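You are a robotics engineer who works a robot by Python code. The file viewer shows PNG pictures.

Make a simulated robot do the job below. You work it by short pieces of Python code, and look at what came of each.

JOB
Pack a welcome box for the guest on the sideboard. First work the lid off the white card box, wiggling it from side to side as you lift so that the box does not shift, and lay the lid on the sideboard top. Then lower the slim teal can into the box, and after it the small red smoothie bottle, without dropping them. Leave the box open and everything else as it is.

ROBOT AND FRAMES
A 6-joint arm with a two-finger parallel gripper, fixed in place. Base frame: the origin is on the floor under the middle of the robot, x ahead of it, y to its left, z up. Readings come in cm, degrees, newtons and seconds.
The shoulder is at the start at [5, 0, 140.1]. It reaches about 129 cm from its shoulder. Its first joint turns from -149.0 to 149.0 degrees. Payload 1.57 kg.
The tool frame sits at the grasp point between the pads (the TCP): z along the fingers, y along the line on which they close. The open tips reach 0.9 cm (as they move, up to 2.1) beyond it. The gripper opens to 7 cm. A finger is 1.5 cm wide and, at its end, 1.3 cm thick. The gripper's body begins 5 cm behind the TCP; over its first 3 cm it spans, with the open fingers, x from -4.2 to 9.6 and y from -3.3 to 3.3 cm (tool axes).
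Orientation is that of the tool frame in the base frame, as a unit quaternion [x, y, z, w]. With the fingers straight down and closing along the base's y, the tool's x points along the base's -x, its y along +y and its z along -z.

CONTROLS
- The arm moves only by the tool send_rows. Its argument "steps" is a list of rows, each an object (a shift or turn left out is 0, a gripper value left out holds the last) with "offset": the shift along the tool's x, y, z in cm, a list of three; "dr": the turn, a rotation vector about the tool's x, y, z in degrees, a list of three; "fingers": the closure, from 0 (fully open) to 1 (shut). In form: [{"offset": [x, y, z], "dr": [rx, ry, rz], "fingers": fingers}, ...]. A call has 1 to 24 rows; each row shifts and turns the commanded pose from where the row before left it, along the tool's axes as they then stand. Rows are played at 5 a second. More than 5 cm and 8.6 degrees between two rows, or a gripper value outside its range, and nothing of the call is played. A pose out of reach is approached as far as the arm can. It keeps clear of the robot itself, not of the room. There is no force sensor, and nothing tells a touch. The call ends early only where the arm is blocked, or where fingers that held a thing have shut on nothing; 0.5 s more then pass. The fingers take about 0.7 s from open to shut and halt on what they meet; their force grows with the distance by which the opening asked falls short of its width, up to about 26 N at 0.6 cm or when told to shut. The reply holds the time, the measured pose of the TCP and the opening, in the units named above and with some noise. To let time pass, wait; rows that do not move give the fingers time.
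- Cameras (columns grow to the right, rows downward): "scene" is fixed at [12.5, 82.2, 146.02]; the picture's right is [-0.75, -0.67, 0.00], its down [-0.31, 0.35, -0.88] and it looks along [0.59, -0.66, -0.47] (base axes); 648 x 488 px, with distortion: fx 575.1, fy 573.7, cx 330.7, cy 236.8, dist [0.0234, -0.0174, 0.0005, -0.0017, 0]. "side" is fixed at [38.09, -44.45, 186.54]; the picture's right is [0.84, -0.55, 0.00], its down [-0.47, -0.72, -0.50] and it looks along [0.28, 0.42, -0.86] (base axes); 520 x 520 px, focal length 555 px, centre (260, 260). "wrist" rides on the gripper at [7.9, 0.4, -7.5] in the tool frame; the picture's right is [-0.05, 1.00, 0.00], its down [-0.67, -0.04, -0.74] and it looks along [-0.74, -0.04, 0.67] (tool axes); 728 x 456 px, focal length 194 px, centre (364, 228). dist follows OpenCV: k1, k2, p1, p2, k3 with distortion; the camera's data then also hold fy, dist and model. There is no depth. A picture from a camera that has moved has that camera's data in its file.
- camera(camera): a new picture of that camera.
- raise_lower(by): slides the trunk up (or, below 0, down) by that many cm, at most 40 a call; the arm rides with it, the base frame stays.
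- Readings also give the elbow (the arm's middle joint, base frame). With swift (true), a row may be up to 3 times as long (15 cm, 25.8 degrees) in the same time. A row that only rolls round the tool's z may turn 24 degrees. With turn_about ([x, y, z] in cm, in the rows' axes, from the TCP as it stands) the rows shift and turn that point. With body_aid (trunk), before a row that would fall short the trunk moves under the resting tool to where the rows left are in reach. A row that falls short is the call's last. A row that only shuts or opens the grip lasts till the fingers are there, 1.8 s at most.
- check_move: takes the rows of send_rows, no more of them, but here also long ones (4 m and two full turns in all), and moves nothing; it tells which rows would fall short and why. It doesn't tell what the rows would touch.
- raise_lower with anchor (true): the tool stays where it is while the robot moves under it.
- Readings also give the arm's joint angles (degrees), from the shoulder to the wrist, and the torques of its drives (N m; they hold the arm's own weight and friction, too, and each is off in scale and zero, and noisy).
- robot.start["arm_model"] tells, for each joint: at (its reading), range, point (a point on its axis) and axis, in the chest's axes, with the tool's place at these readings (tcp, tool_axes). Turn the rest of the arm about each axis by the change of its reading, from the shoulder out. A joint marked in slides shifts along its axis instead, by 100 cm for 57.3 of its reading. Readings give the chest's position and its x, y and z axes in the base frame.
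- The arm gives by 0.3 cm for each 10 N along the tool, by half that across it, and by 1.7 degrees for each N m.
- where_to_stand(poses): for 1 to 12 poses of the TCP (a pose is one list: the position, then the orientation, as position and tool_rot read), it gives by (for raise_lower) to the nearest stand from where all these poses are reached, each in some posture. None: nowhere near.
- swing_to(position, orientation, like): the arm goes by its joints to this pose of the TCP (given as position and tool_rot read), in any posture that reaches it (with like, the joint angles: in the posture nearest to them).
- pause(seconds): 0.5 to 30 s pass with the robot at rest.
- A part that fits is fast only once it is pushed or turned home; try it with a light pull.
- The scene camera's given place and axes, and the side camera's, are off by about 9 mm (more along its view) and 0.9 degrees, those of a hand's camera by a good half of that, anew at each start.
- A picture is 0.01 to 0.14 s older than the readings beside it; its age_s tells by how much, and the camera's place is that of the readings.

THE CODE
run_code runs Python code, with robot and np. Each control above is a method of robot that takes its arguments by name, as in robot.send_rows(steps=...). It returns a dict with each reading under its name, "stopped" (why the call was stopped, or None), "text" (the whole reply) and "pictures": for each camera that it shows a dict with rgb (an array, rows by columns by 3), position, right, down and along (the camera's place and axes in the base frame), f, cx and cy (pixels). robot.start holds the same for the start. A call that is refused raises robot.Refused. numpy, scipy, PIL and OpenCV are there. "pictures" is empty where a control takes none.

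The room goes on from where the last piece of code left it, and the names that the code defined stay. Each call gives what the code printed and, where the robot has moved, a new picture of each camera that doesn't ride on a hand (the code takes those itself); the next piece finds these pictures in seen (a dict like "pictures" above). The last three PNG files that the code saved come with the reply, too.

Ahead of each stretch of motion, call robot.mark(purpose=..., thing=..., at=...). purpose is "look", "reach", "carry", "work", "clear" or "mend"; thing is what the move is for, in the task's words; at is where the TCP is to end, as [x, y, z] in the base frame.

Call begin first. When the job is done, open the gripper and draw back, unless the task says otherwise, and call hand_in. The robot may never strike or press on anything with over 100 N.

Request:
begin()

```text
The code runs in /workdir/runs/start0.
time_s: 0.0
position: [54.12, 40.26, 121.4]
tool_rot: [-0.001, 1.0, 0.0, 0.0]
opening: 6.95
joint angles: [-39.4, 0.0, 4.8, 4.1, 0.0, -90.0, 39.4]
joint torques: [0.02, 0.03, 0.18, -0.1, 0.03, -0.02, 0.0]
elbow: [46.38, 33.73, 139.82]
trunk travel left (down, up): [-89.6, 7.4]
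chest position: [-0.12, 0.08, 139.98]
chest axes: [[1.0, -0.0004, 0.0001], [0.0004, 1.0, -0.0001], [-0.0001, 0.0001, 1.0]]
at 0 s; pictures: scene, side
```

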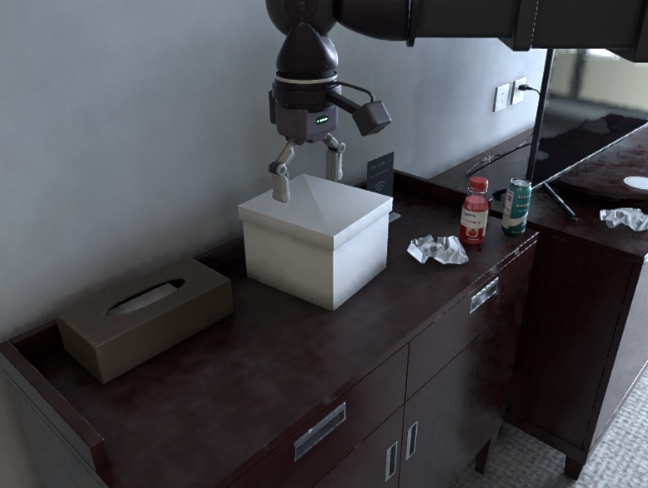

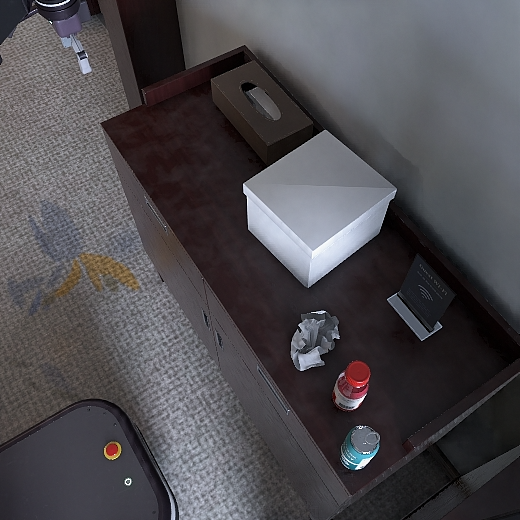

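```python
import json
from PIL import Image
s=robot.start
for k,v in s.items():
    if k!='pictures': print(k, v)
for k,p in s['pictures'].items():
    print(k,{a:b for a,b in p.items() if a!='rgb'})
w=robot.camera(camera='wrist')
print({a:b for a,b in w['pictures']['wrist'].items() if a!='rgb'})
Image.fromarray(w['pictures']['wrist']['rgb']).save('w.png')
for k in ['scene','side']:
    im=Image.fromarray(s['pictures'][k]['rgb']); im.resize((im.width*2,im.height*2),Image.LANCZOS).save(k+'.png')
```

```text
stopped None
text time_s: 0.0
position: [54.12, 40.26, 121.4]
tool_rot: [-0.001, 1.0, 0.0, 0.0]
opening: 6.95
joint angles: [-39.4, 0.0, 4.8, 4.1, 0.0, -90.0, 39.4]
joint torques: [0.02, 0.03, 0.18, -0.1, 0.03, -0.02, 0.0]
elbow: [46.38, 33.73, 139.82]
trunk travel left (down, up): [-89.6, 7.4]
chest position: [-0.12, 0.08, 139.98]
chest axes: [[1.0, -0.0004, 0.0001], [0.0004, 1.0, -0.0001], [-0.0001, 0.0001, 1.0]]
time_s 0.0
position [54.12, 40.26, 121.4]
tool_rot [-0.001, 1.0, 0.0, 0.0]
opening 6.95
joint angles [-39.4, 0.0, 4.8, 4.1, 0.0, -90.0, 39.4]
joint torques [0.02, 0.03, 0.18, -0.1, 0.03, -0.02, 0.0]
elbow [46.38, 33.73, 139.82]
trunk travel left (down, up) [-89.6, 7.4]
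chest position [-0.12, 0.08, 139.98]
chest axes [[1.0, -0.0004, 0.0001], [0.0004, 1.0, -0.0001], [-0.0001, 0.0001, 1.0]]
arm_model {'at': [-39.38, 0.01, 4.83, 4.09, 0.0, -90.0, 39.4], 'range': [[-147.0, 147.0], [0.0, 0.0], [0.0, 18.0], [0.0, 18.0], [-164.0, 164.0], [-115.0, 115.0], [-172.0, 172.0]], 'point': [[5.01, -0.01, -10.99], [5.01, -0.01, 0.01], [39.35, 28.18, 0.01], [46.41, 33.97, 0.01], [46.41, 33.97, 0.01], [54.14, 40.31, 0.01], [54.14, 40.31, -6.49]], 'axis': [[-0.0001, 0.0001, -1.0], [0.0, 0.0, 0.0], [0.773, 0.6344, 0.0], [0.773, 0.6344, 0.0], [0.773, 0.6344, 0.0], [0.6344, -0.773, -0.0001], [-0.0001, 0.0, -1.0]], 'slides': [False, False, True, True, False, False, False], 'tcp': [54.14, 40.31, -18.6], 'tool_axes': [[-1.0, 0.0004, 0.0001], [0.0004, 1.0, 0.0], [-0.0001, 0.0, -1.0]]}
scene {'position': array([ 12.5 ,  82.2 , 146.02]), 'right': array([-0.7469, -0.665 ,  0.    ]), 'down': array([-0.3122,  0.3506, -0.883 ]), 'along': array([ 0.5872, -0.6595, -0.4694]), 'f': 575.1, 'cx': 330.7, 'cy': 236.8, 'fy': 573.7, 'dist': array([ 0.0234, -0.0174,  0.0005, -0.0017,  0.    ]), 'model': 'radial', 'age_s': 0.042}
wrist {'position': array([ 46.34,  40.63, 129.01]), 'right': array([ 5.230e-02,  9.986e-01, -8.000e-04]), 'down': array([ 0.6666, -0.0343,  0.7446]), 'along': array([ 0.7436, -0.0394, -0.6675]), 'f': 193.8, 'cx': 364.0, 'cy': 228.0, 'age_s': 0.033}
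side {'position': array([ 38.09, -44.45, 186.54]), 'right': array([ 0.837 , -0.5472,  0.    ]), 'down': array([-0.4725, -0.7227, -0.5045]), 'along': array([ 0.2761,  0.4222, -0.8634]), 'f': 554.7, 'cx': 260.0, 'cy': 260.0, 'age_s': 0.043}
{'position': array([ 46.34,  40.63, 129.01]), 'right': array([ 5.230e-02,  9.986e-01, -8.000e-04]), 'down': array([ 0.6666, -0.0343,  0.7446]), 'along': array([ 0.7436, -0.0394, -0.6675]), 'f': 193.8, 'cx': 364.0, 'cy': 228.0, 'age_s': 0.033}
at 0 s; pictures: w.png, scene.png, side.png
```

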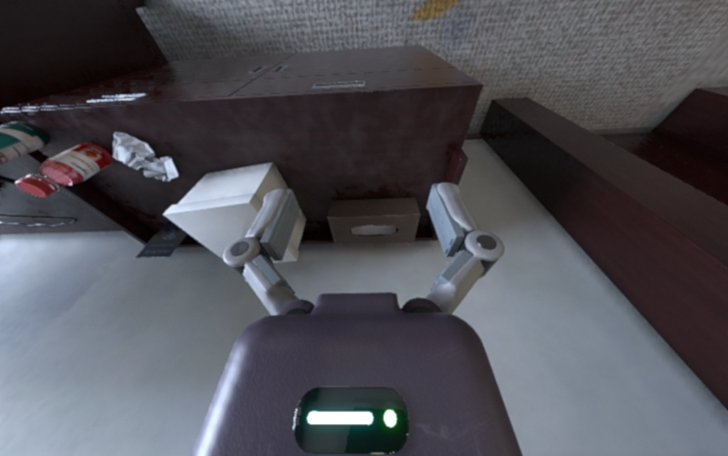

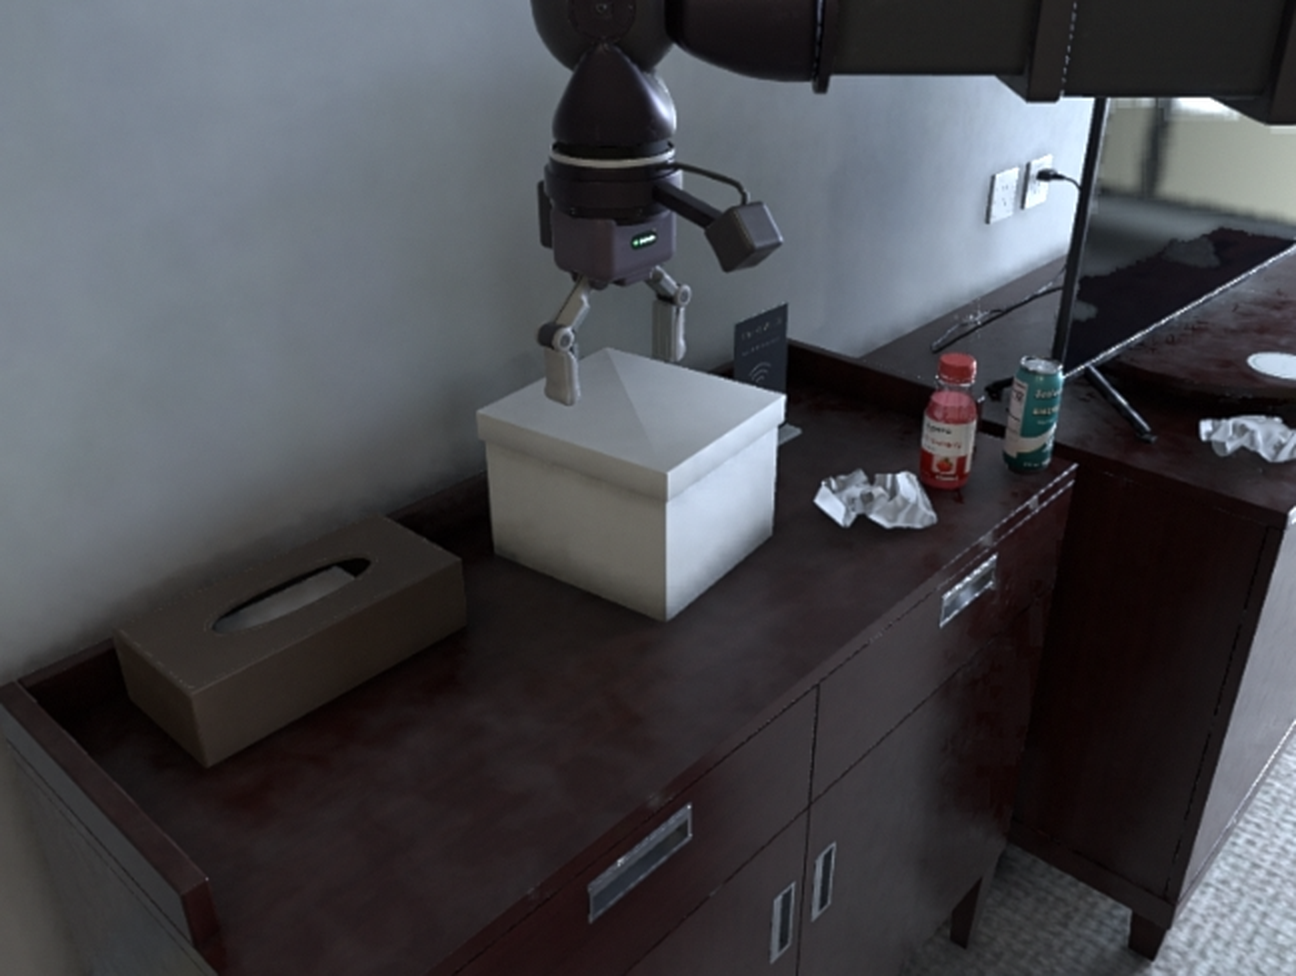

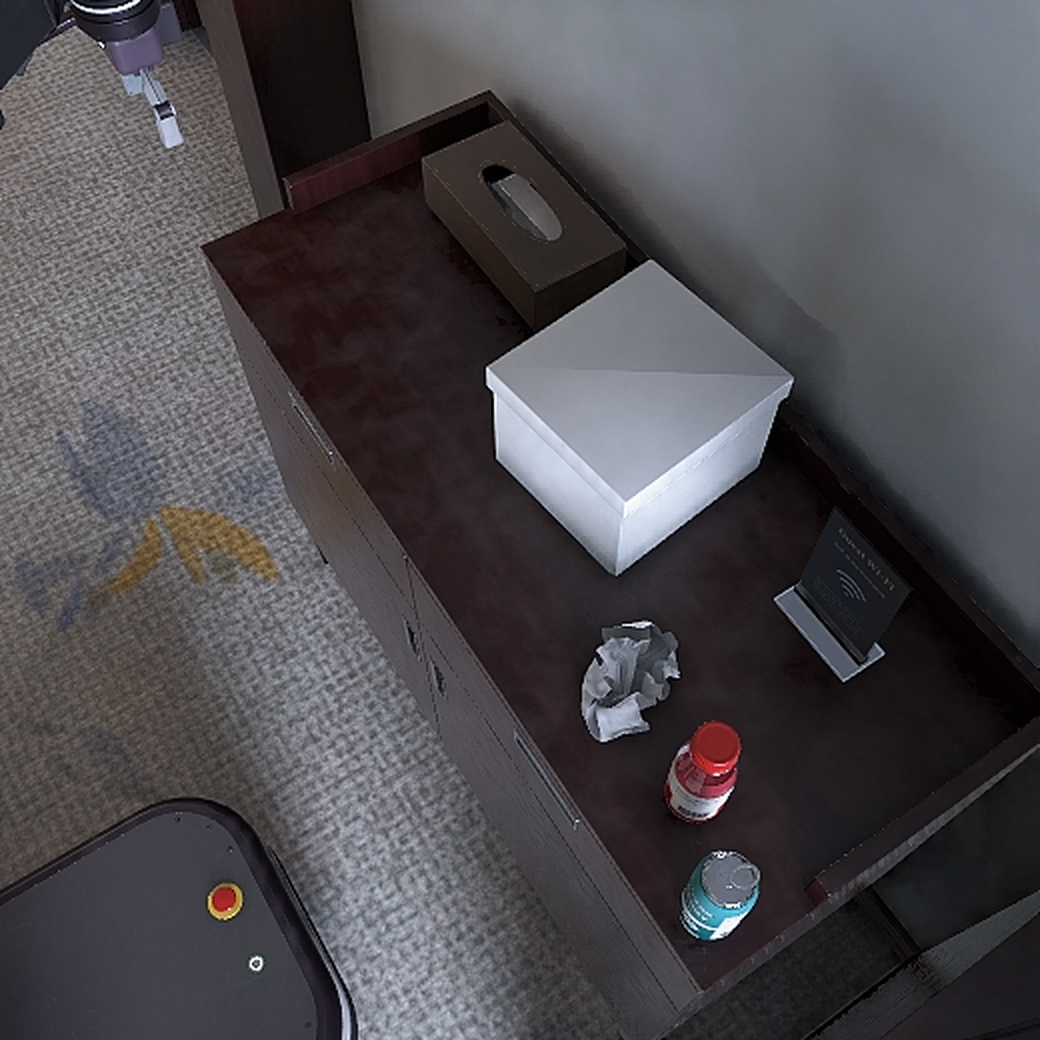

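```python
import cv2
P0=s['pictures']
def crop(p,box,sc,name,gamma=1.0,grid=10):
    im=p['rgb'] if isinstance(p,dict) else p
    x0,y0,x1,y1=box
    c=im[y0:y1,x0:x1].astype(np.float32)/255
    c=(np.clip(c**gamma,0,1)*255).astype(np.uint8)
    c=cv2.resize(c,None,fx=sc,fy=sc,interpolation=cv2.INTER_CUBIC)
    c=np.ascontiguousarray(c)
    if grid:
        for x in range((x0//grid+1)*grid,x1,grid):
            X=int((x-x0+0.5)*sc); cv2.line(c,(X,0),(X,8),(255,255,0),1)
            if x%(2*grid)==0: cv2.putText(c,str(x),(X-14,22),0,0.4,(255,255,0),1)
        for y in range((y0//grid+1)*grid,y1,grid):
            Y=int((y-y0+0.5)*sc); cv2.line(c,(0,Y),(8,Y),(255,255,0),1)
            if y%(2*grid)==0: cv2.putText(c,str(y),(10,Y+4),0,0.4,(255,255,0),1)
    Image.fromarray(c).save(name)
def avg(cam,n=8):
    ims=[];
    for i in range(n):
        p=robot.camera(camera=cam)['pictures'][cam]; ims.append(p['rgb'].astype(float))
    p=dict(p); p['rgb']=np.mean(ims,0).round().astype(np.uint8); return p
A={k:avg(k) for k in ['scene','side','wrist']}
crop(A['scene'],(225,160,410,320),6,'a.png',0.8)
crop(A['side'],(230,120,410,300),6,'b.png',1.0)
crop(A['wrist'],(150,150,320,280),6,'c.png',1.0)
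```

```text
at 0 s; pictures: a.png, b.png, c.png
```

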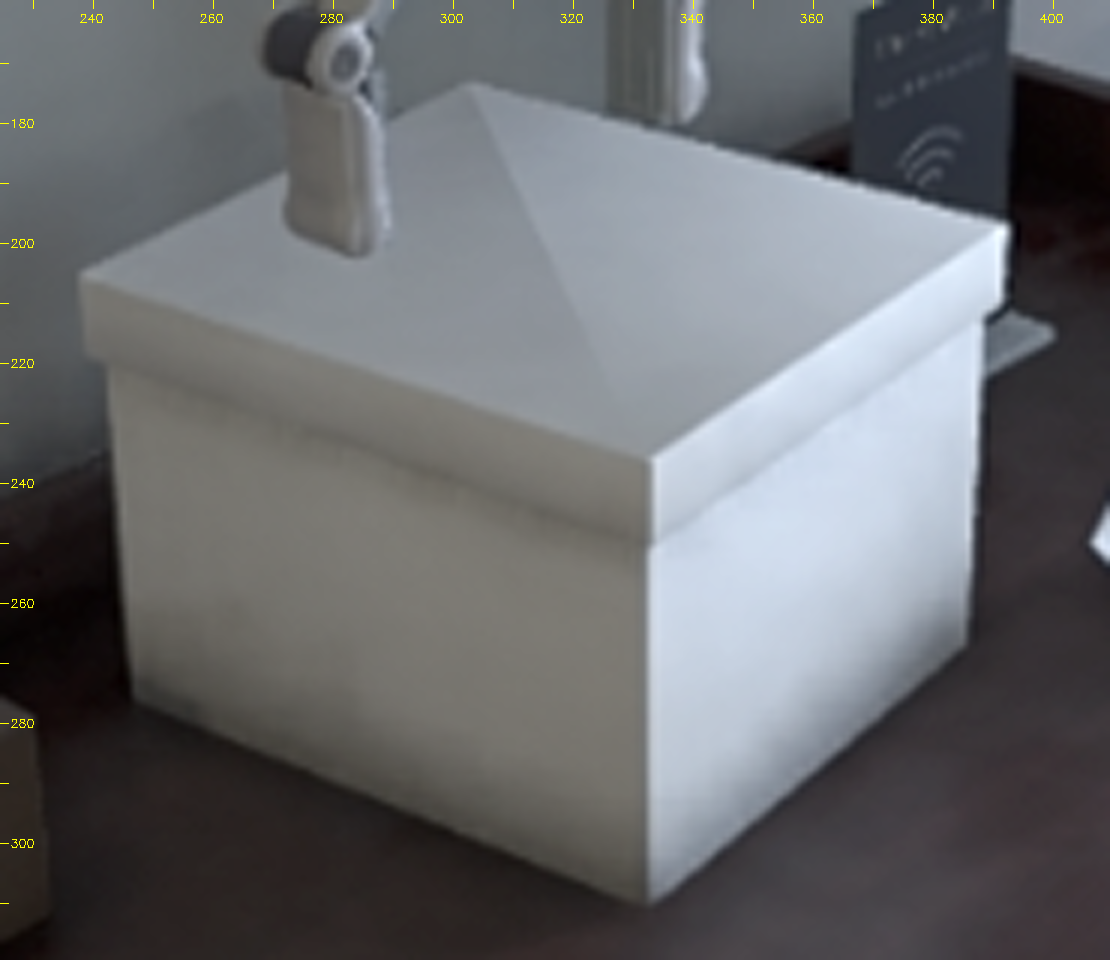

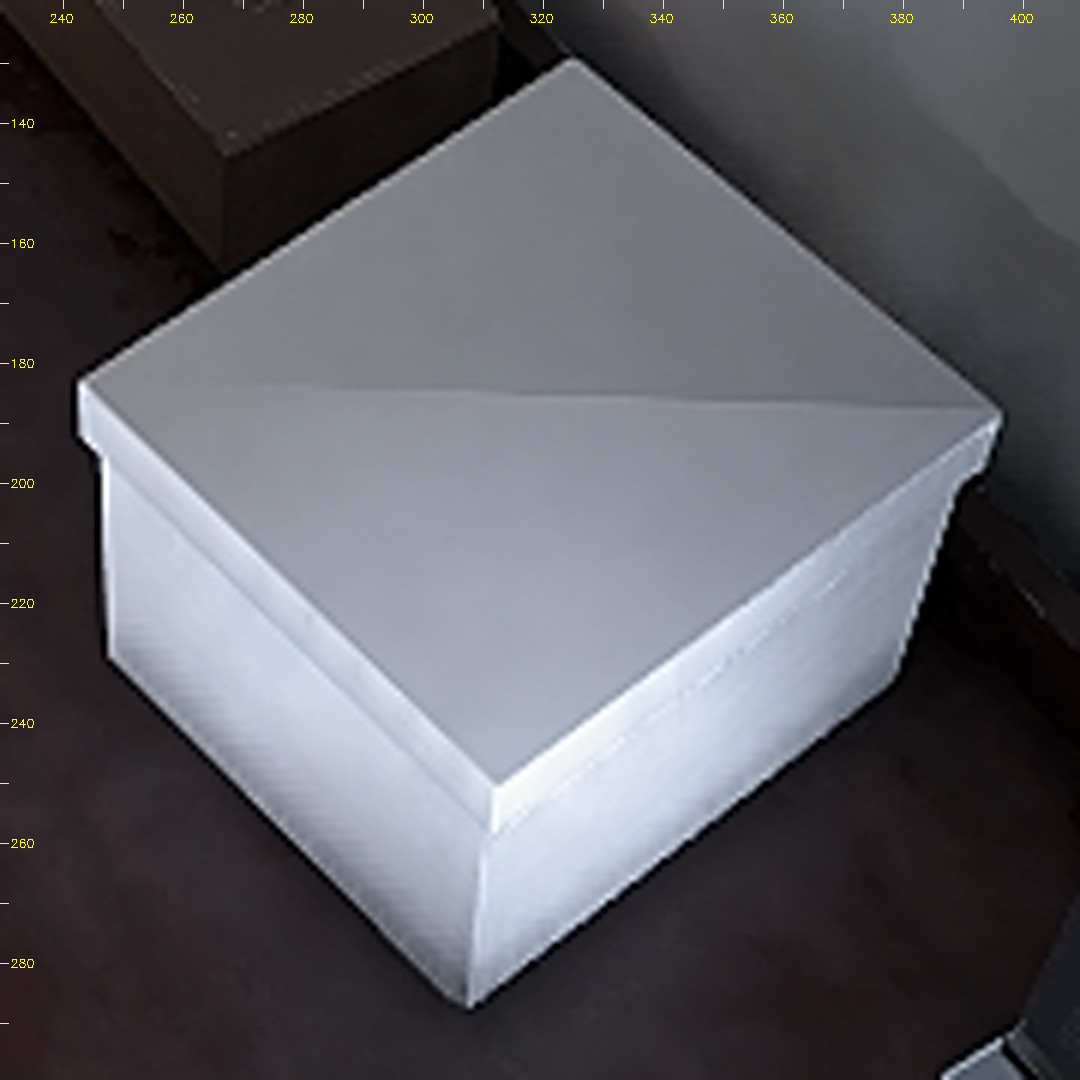

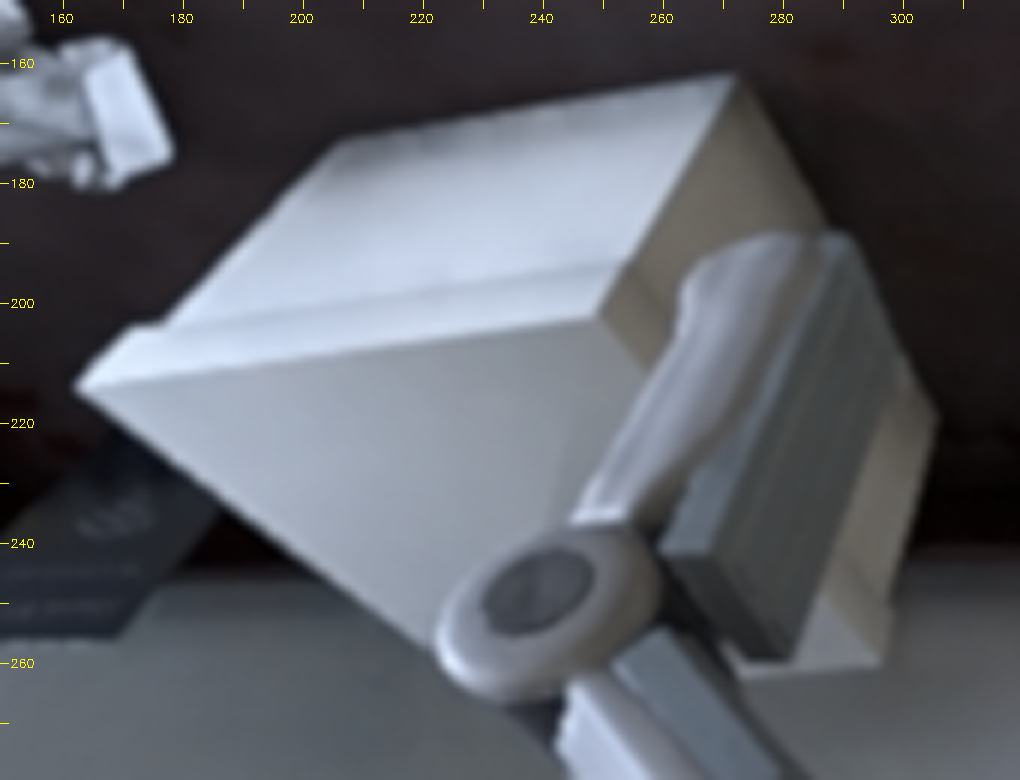

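```python
crop(A['scene'],(440,165,560,260),9,'a.png',0.7)
crop(A['side'],(310,350,430,510),7,'b.png',0.7)
crop(A['wrist'],(0,90,130,210),8,'c.png',0.7)
```

```text
at 0 s; pictures: a.png, b.png, c.png
```

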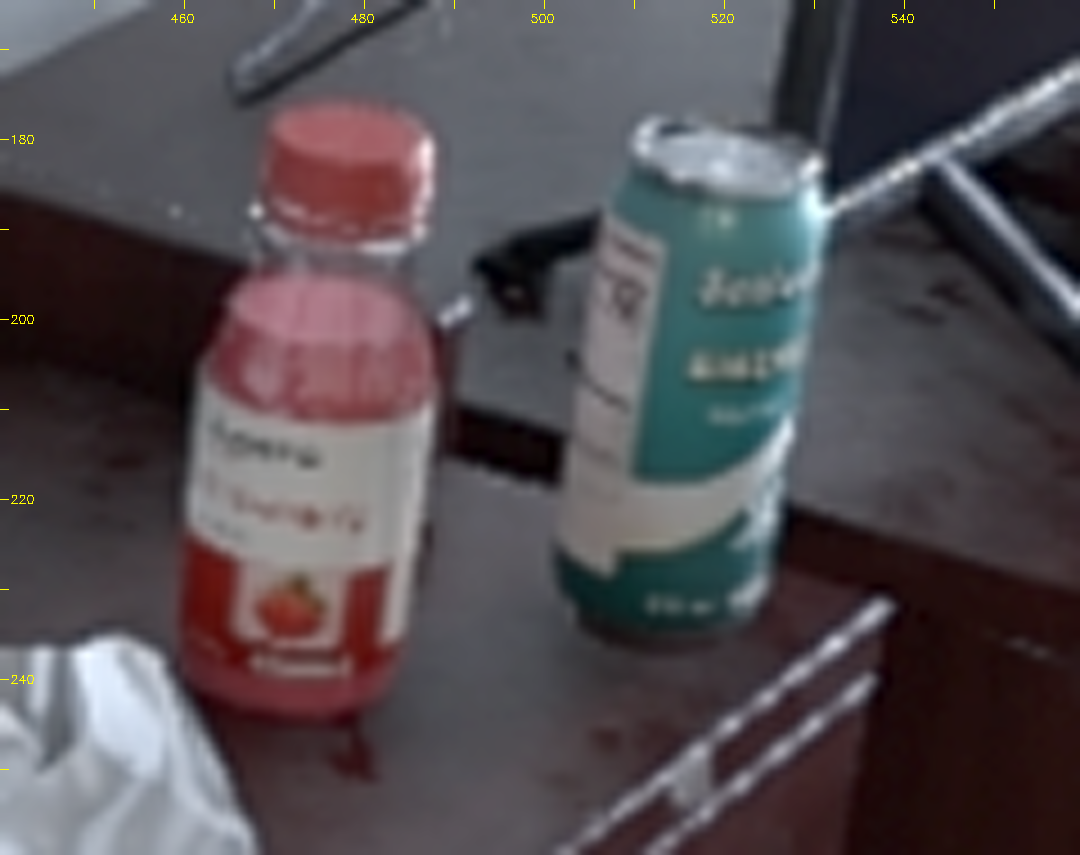

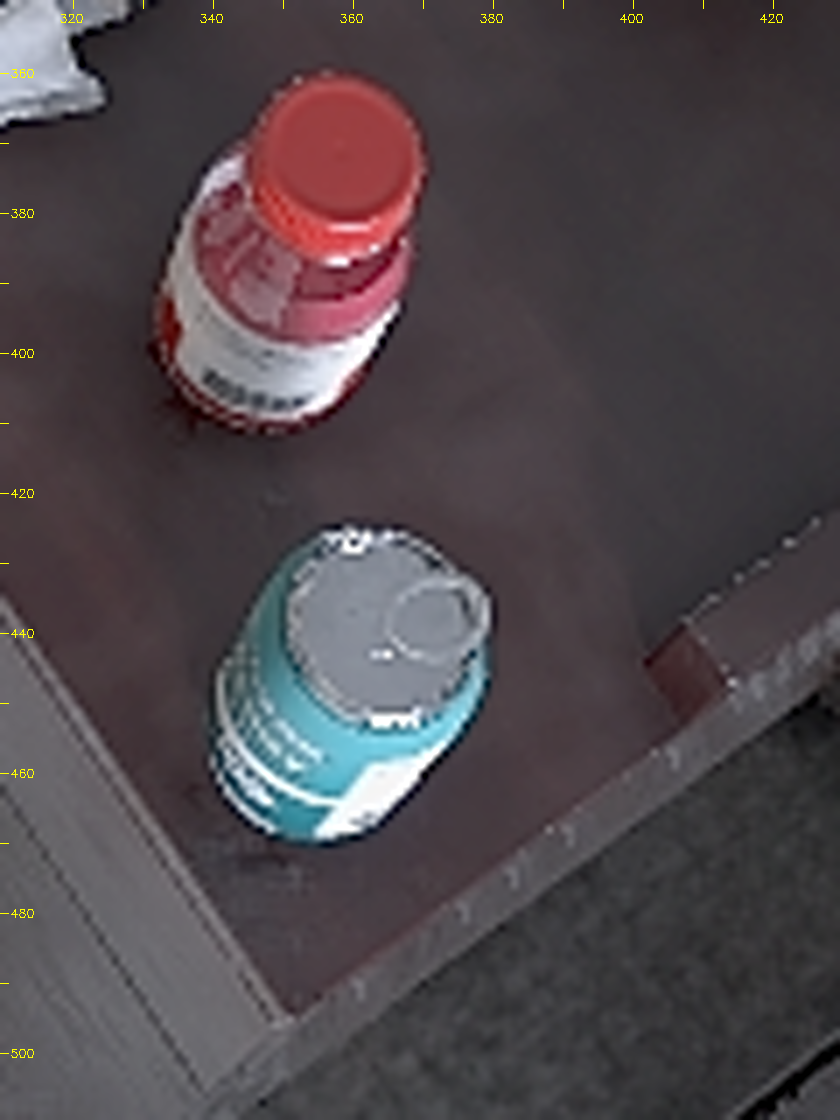

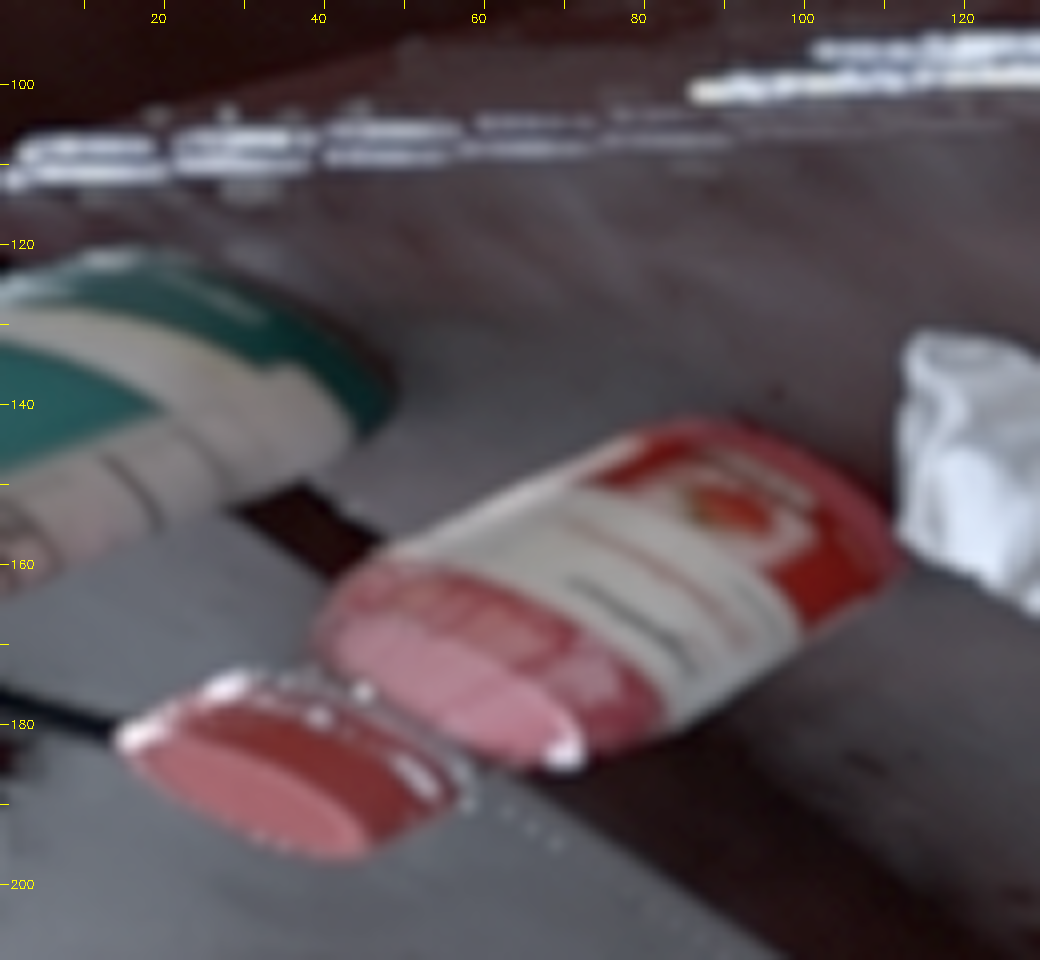

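```python
crop(A['scene'],(250,0,410,210),5,'a.png',0.6)
crop(A['side'],(10,0,120,90),10,'b.png',0.8)
crop(A['wrist'],(200,160,530,340),4,'c.png',0.7)
```

```text
at 0 s; pictures: a.png, b.png, c.png
```

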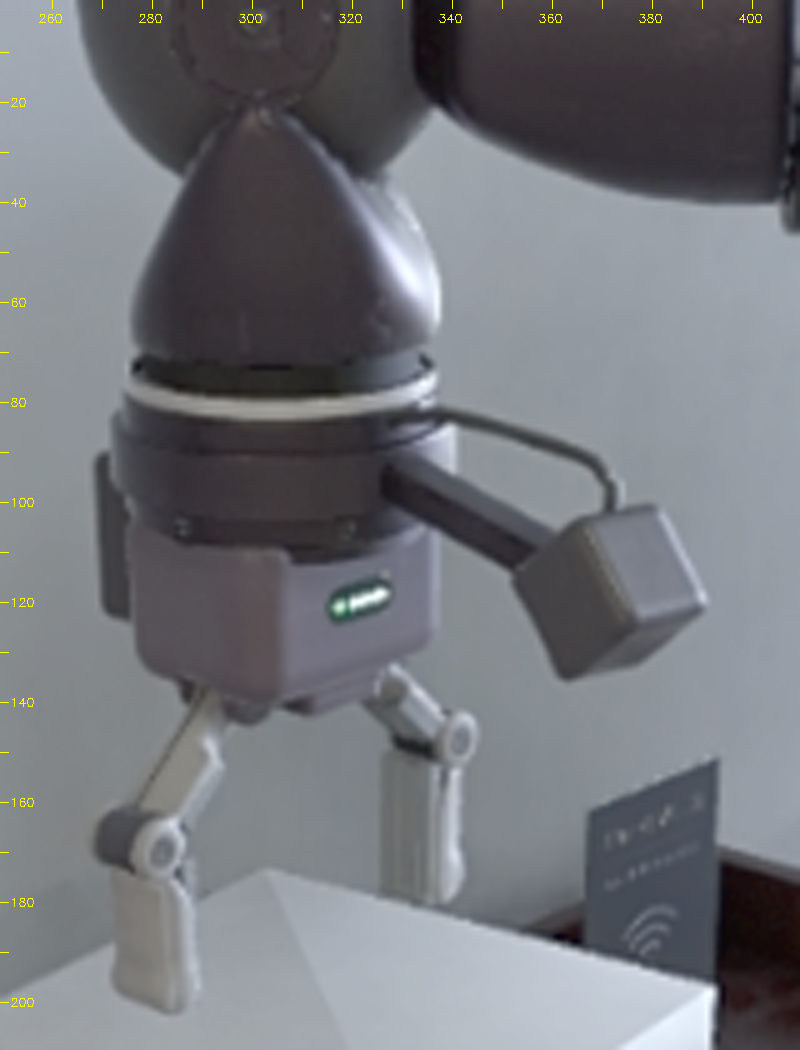

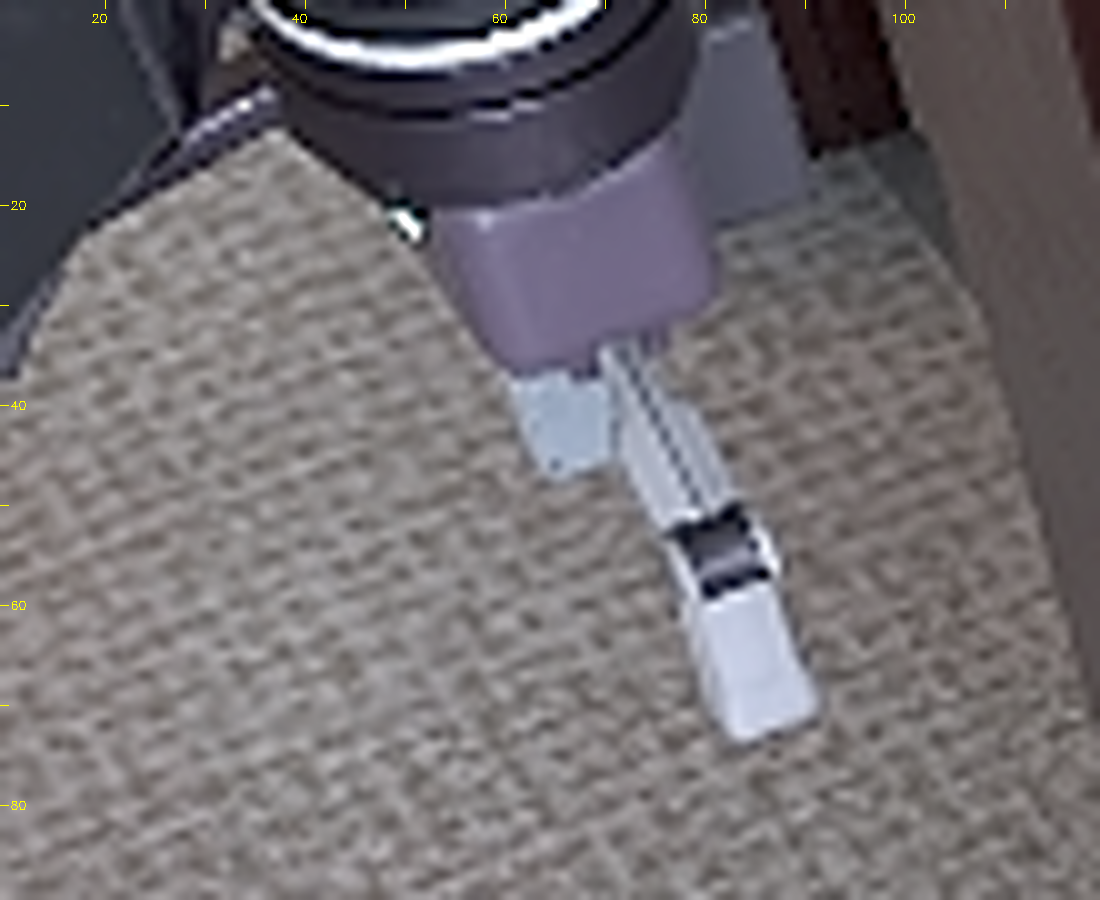

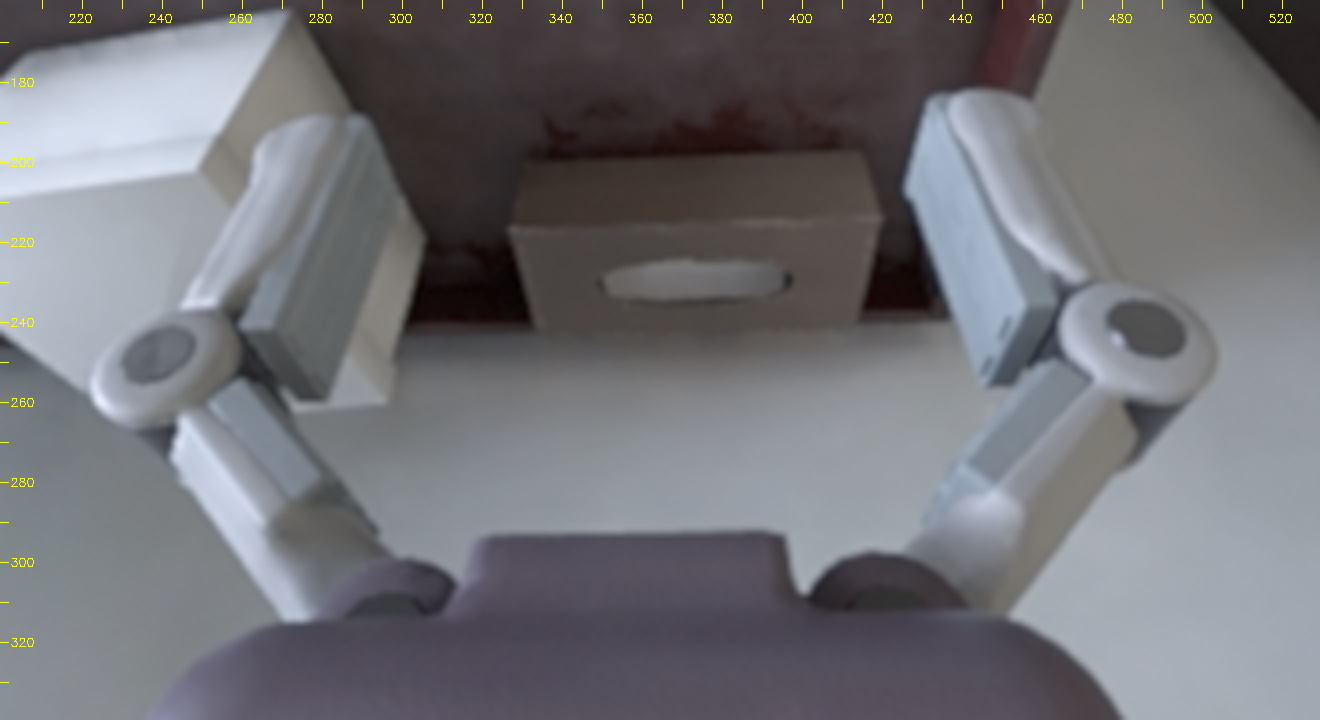

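```python
crop(A['scene'],(0,240,260,488),4,'a.png',0.55)
crop(A['side'],(90,30,330,200),5,'b.png',0.55)
crop(A['wrist'],(300,60,520,260),5,'c.png',0.6)
```

```text
at 0 s; pictures: a.png, b.png, c.png
```

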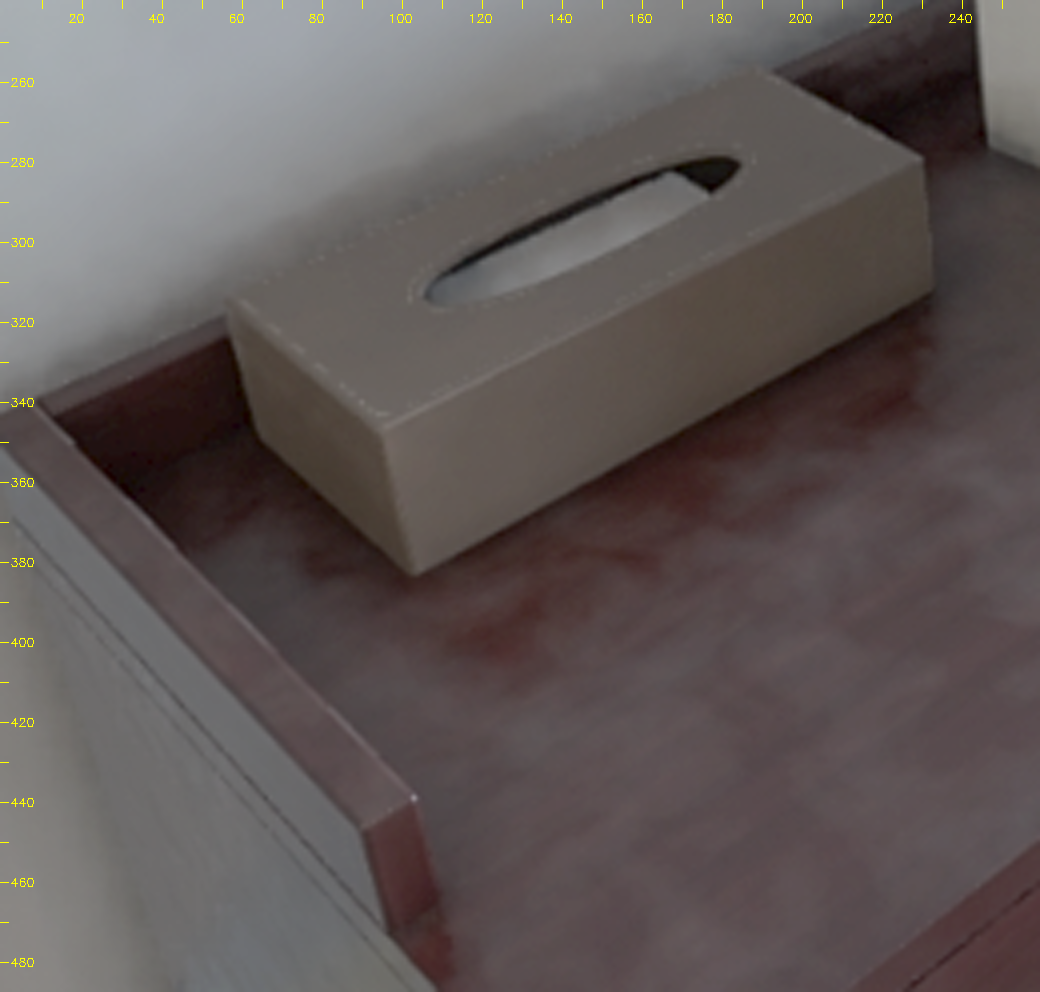

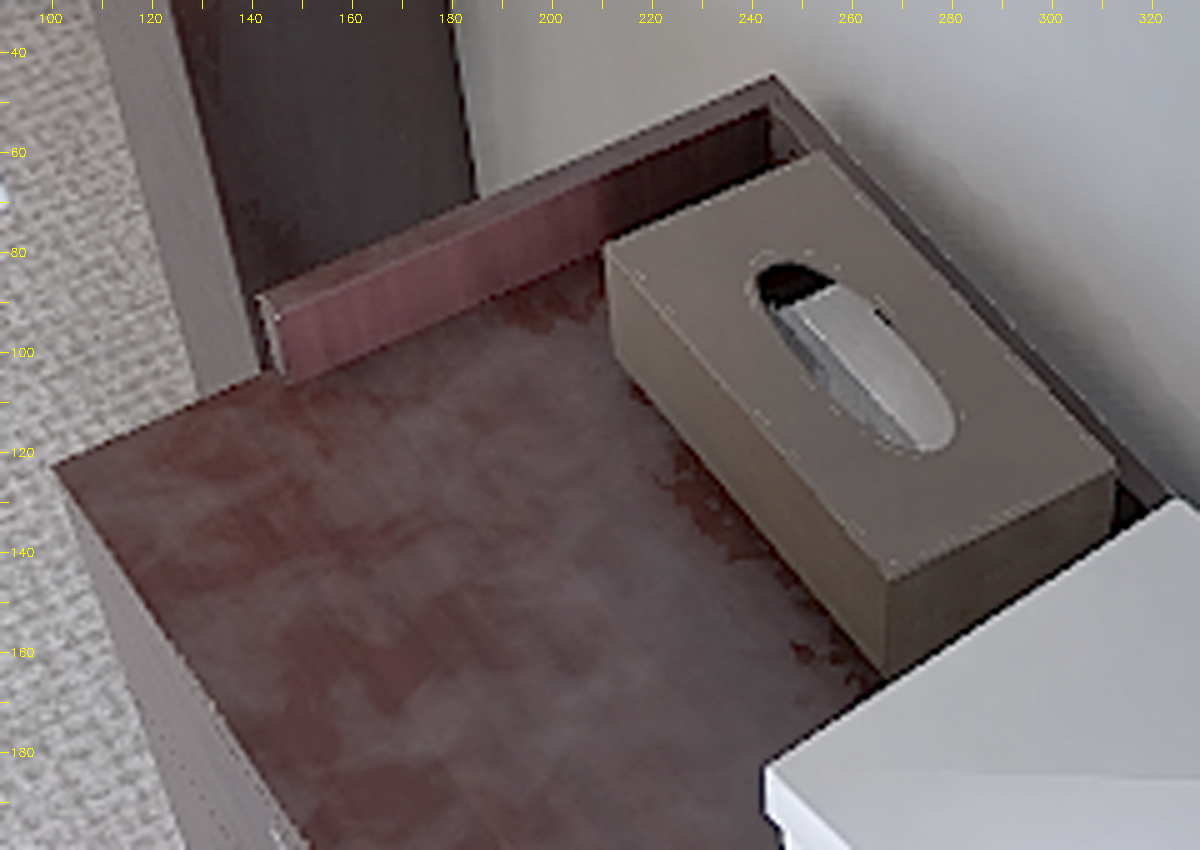

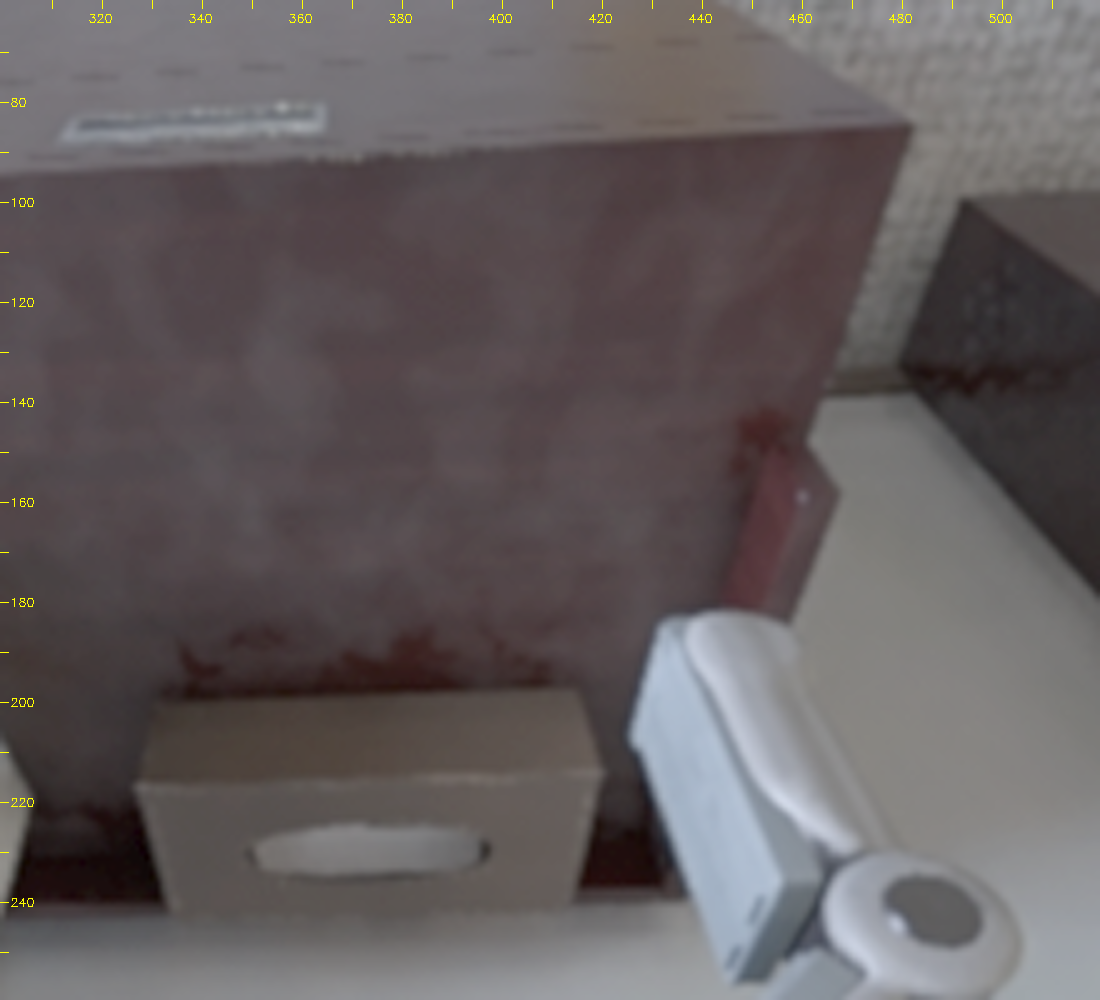

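```python
from scipy.spatial.transform import Rotation as Rot
from scipy.optimize import least_squares
np.set_printoptions(precision=2,suppress=True,linewidth=150)
def camR(p): 
    M=np.array([p['right'],p['down'],p['along']]).T
    u,_,vt=np.linalg.svd(M); return u@vt
def corr(p,d):
    q=dict(p); R=camR(p); q['position']=np.array(p['position'])+R@d[:3]
    R=R@Rot.from_rotvec(np.radians(d[3:])).as_matrix()
    q['right'],q['down'],q['along']=R.T; return q
def proj(p,X):
    X=np.atleast_2d(X); c=(X-p['position'])@camR(p)
    x=c[:,0]/c[:,2]; y=c[:,1]/c[:,2]
    if 'dist' in p:
        k1,k2,p1,p2,k3=p['dist']; r2=x*x+y*y; k=1+k1*r2+k2*r2**2
        x,y=x*k+2*p1*x*y+p2*(r2+2*x*x), y*k+p1*(r2+2*y*y)+2*p2*x*y
    return np.stack([p['cx']+p['f']*x,p['cy']+p.get('fy',p['f'])*y],1)
def ray(p,uv):
    if 'dist' in p:
        K=np.array([[p['f'],0,p['cx']],[0,p['fy'],p['cy']],[0,0,1]])
        x,y=cv2.undistortPoints(np.array([[uv]],float),K,np.array(p['dist']))[0,0]
    else: x,y=(uv[0]-p['cx'])/p['f'],(uv[1]-p['cy'])/p['f']
    d=camR(p)@[x,y,1]; return d/np.linalg.norm(d)
def onz(p,uv,z):
    d=ray(p,uv); return p['position']+d*(z-p['position'][2])/d[2]
def px(o,sc,X,Y): return (o[0]+X/sc-0.5,o[1]+Y/sc-0.5)
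obs={'scene':{},'side':{},'wrist':{}}
def add(cam,o,sc,**k):
    for n,v in k.items(): obs[cam][n]=px(o,sc,*v)
add('scene',(225,160),6,tFL=(653,459),tFR=(1008,225),tBL=(79,272),tBR=(470,81),sFL=(653,545),sFR=(1004,304),sBL=(85,353),bFL=(650,908),bFR=(968,645),bBL=(133,698))
add('side',(230,120),6,tFL=(78,382),tFR=(497,789),tBL=(574,56),tBR=(1003,413),sFL=(80,433),sFR=(493,836),sBR=(985,466),bFL=(107,657),bFR=(470,1010),bBR=(896,680))
add('wrist',(150,150),6,tFL=(597,316),tFR=(73,387),tBL=(880,665),sFR=(133,326),bFL=(738,73),bFR=(341,139),bBL=(939,415))
add('scene',(440,165),9,cap=(350,133),can=(728,160),TFR=(888,604))
add('side',(310,350),7,cap=(340,148),can=(385,623),TFR=(289,1022))
add('wrist',(0,90),8,cap=(250,800))
add('scene',(0,240),4,kFL=(386,429),kFR=(922,158),kBL=(225,298),kBR=(761,68),kbFL=(415,576),kbFR=(934,289),rI=(414,798),rO=(362,829))
add('side',(90,30),5,kFL=(605,246),kFR=(888,581),kBL=(818,149),kBR=(1116,463),kbFL=(614,356),kbFR=(886,679),rI=(276,316),rO=(258,297),TFL=(52,467))
add('wrist',(300,60),5,kFL=(604,772),kFR=(136,787),kBL=(574,908),kBR=(170,913),kbFL=(579,689),kbFR=(161,701),rI=(803,495),rO=(840,492),TFL=(912,125))
# finger tip centres
add('scene',(250,0),5,fL=(158,992),fR=(422,895))
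add('side',(10,0),10,fR=(765,712))
free={'cap':[62,-25,110],'can':[58,-35,108],'TFR':[52,-42,95],'TFL':[52,60,95],'kFL':[80,55,102],'kFR':[80,30,102],'kBL':[92,55,102],'kBR':[92,30,102],'kbFL':[80,55,95],'kbFR':[80,30,95],'rI':[65,60,100],'rO':[65,62,100]}
fn=list(free)
def boxpts(b):
    cx,cy,yaw,L,W,ov,zt,sk,z0=b; c,s_=np.cos(np.radians(yaw)),np.sin(np.radians(yaw)); P={}
    for n,(a,bb) in dict(FL=(-1,1),FR=(-1,-1),BL=(1,1),BR=(1,-1)).items():
        for t,(l,w,z) in dict(t=(L/2,W/2,zt),s=(L/2,W/2,zt-sk),b=(L/2-ov,W/2-ov,z0)).items():
            P[t+n]=np.array([cx+c*a*l-s_*bb*w,cy+s_*a*l+c*bb*w,z])
    return P
def unpack(v):
    P=boxpts(v[:9]); 
    for i,n in enumerate(fn): P[n]=v[27+3*i:30+3*i]
    P['fL']=np.array([54.12,40.26+4.1,120.5]);P['fR']=np.array([54.12,40.26-4.1,120.5])
    C={k:corr(A[k],v[9+6*i:15+6*i]) for i,k in enumerate(['scene','side','wrist'])}
    return P,C
def res(v):
    P,C=unpack(v); r=[]
    for k in obs:
        for n,uv in obs[k].items():
            r+=list((proj(C[k],P[n])[0]-uv)/(1.5 if n[0]=='f' else 0.5))
    r+=list(v[9:15]/[.5,.5,.8,.55,.55,.55])+list(v[15:21]/[.5,.5,.8,.55,.55,.55])+list(v[21:27]/[.3,.3,.4,.3,.3,.3])
    for n in ['TFR','TFL','kbFL','kbFR']: r.append((P[n][2]-v[8])/0.1)
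    return np.array(r)
v0=np.r_[[80,8,10,20,20,.5,110,2.5,95],np.zeros(18),np.ravel([free[n] for n in fn])]
sol=least_squares(res,v0,loss='soft_l1'); v=sol.x
sd=np.sqrt(np.diag(np.linalg.inv(sol.jac.T@sol.jac)))
P,C=unpack(v)
print('box',v[:9],sd[:9]); print(v[9:27].reshape(3,6)); print('rms',np.sqrt(np.mean(sol.fun**2)))
for n in P: print(n,P[n])
```

```text
box [84.93  6.74  6.85 22.81 20.79  0.44 98.34  2.96 81.91] [0.31 0.32 0.25 0.18 0.15 0.04 0.26 0.08 0.36]
[[-0.22  0.34  0.31  0.07 -0.42 -0.15]
 [-0.2   0.06 -0.48 -0.11 -0.25 -0.01]
 [ 0.12  0.15  0.98 -0.76  0.01 -0.15]]
rms 0.7506961816259862
tFL [72.37 15.7  98.34]
sFL [72.37 15.7  95.39]
bFL [72.86 15.31 81.91]
tFR [74.85 -4.95 98.34]
sFR [74.85 -4.95 95.39]
bFR [75.23 -4.46 81.91]
tBL [95.02 18.42 98.34]
sBL [95.02 18.42 95.39]
bBL [94.63 17.93 81.91]
tBR [97.5  -2.23 98.34]
sBR [97.5  -2.23 95.39]
bBR [97.01 -1.84 81.91]
cap [ 68.04 -27.61  97.13]
can [ 62.46 -36.77  95.2 ]
TFR [ 58.03 -41.98  81.93]
TFL [58.54 63.32 81.91]
kFL [86.64 54.25 89.27]
kFR [86.62 28.05 89.23]
kBL [99.51 54.4  89.29]
kBR [99.39 27.88 89.05]
kbFL [86.71 54.39 81.91]
kbFR [86.6  28.25 81.94]
rI [71.57 61.77 86.56]
rO [71.56 63.52 86.57]
fL [ 54.12  44.36 120.5 ]
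fR [ 54.12  36.16 120.5 ]
at 0 s; pictures: none, as the robot has not moved
```

```python
def Rside(yaw,sgn=1,pitch=0):
    a=np.radians(yaw); z=np.array([np.cos(a),np.sin(a),0]); y=np.array([0,0,sgn*1.]); x=np.cross(y,z)
    R=Rot.from_matrix(np.array([x,y,z]).T)
    return Rot.from_rotvec(np.radians(pitch)*np.array([-np.sin(a),np.cos(a),0]))*R
def Rdown(yaw): return Rot.from_euler('z',yaw,degrees=True)*Rot.from_quat([0,1,0,0])
def mkrows(p0,R0,poses):
    rows=[];p=np.array(p0,float);R=R0
    for q in poses:
        r={'offset':[float(x) for x in R.inv().apply(np.array(q[0])-p)],'dr':[float(x) for x in np.degrees((R.inv()*q[1]).as_rotvec())]}
        if len(q)>2 and q[2] is not None: r['fingers']=float(q[2])
        rows.append(r);p=np.array(q[0],float);R=q[1]
    return rows
p0=np.array(s['position']);R0=Rot.from_quat(s['tool_rot'])
print(robot.check_move(steps=[{'offset':[0,0,5]}]*5)['text'])
mid=(P['tFL']+P['sFR'])/2; n=np.array([np.cos(np.radians(6.85)),np.sin(np.radians(6.85)),0]); print(mid)
for d in [1.6,2,2.5,3,5]:
  for sg in [1,-1]:
    print(d,sg,robot.where_to_stand(poses=[list(mid-d*n)+list(Rside(6.85,sg).as_quat())])['text'])
print(robot.check_move(steps=mkrows(p0,R0,[(mid-1.8*n,Rside(6.85,1))]))['text'])
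print(robot.check_move(steps=mkrows(p0,R0,[(mid-1.8*n,Rside(6.85,-1))]))['text'])
```

```text
would fall short: row 1, 2, 3, 4, 5 (row 1: the arm can't take that pose from this posture; short by 4.9 cm and 0.0 degrees; the last pose is in reach with the trunk moved by -25.0 cm; with body_aid the robot looks for a place from which the rows are in reach)
[73.61  5.38 96.87]
1.6 1 by: None
1.6 -1 by: None
2 1 by: None
2 -1 by: None
2.5 1 by: None
2.5 -1 by: None
3 1 by: None
3 -1 by: None
5 1 by: None
5 -1 by: None
would fall short: row 1 (row 1: the arm can't take that pose from this posture; short by 46.1 cm and 116.0 degrees; no clear posture reaches the last pose from here; with body_aid the robot looks for a place from which the rows are in reach)
would fall short: row 1 (row 1: the arm can't take that pose from this posture; short by 46.1 cm and 124.0 degrees; no clear posture reaches the last pose from here; with body_aid the robot looks for a place from which the rows are in reach)
at 0 s; pictures: scene, side
```

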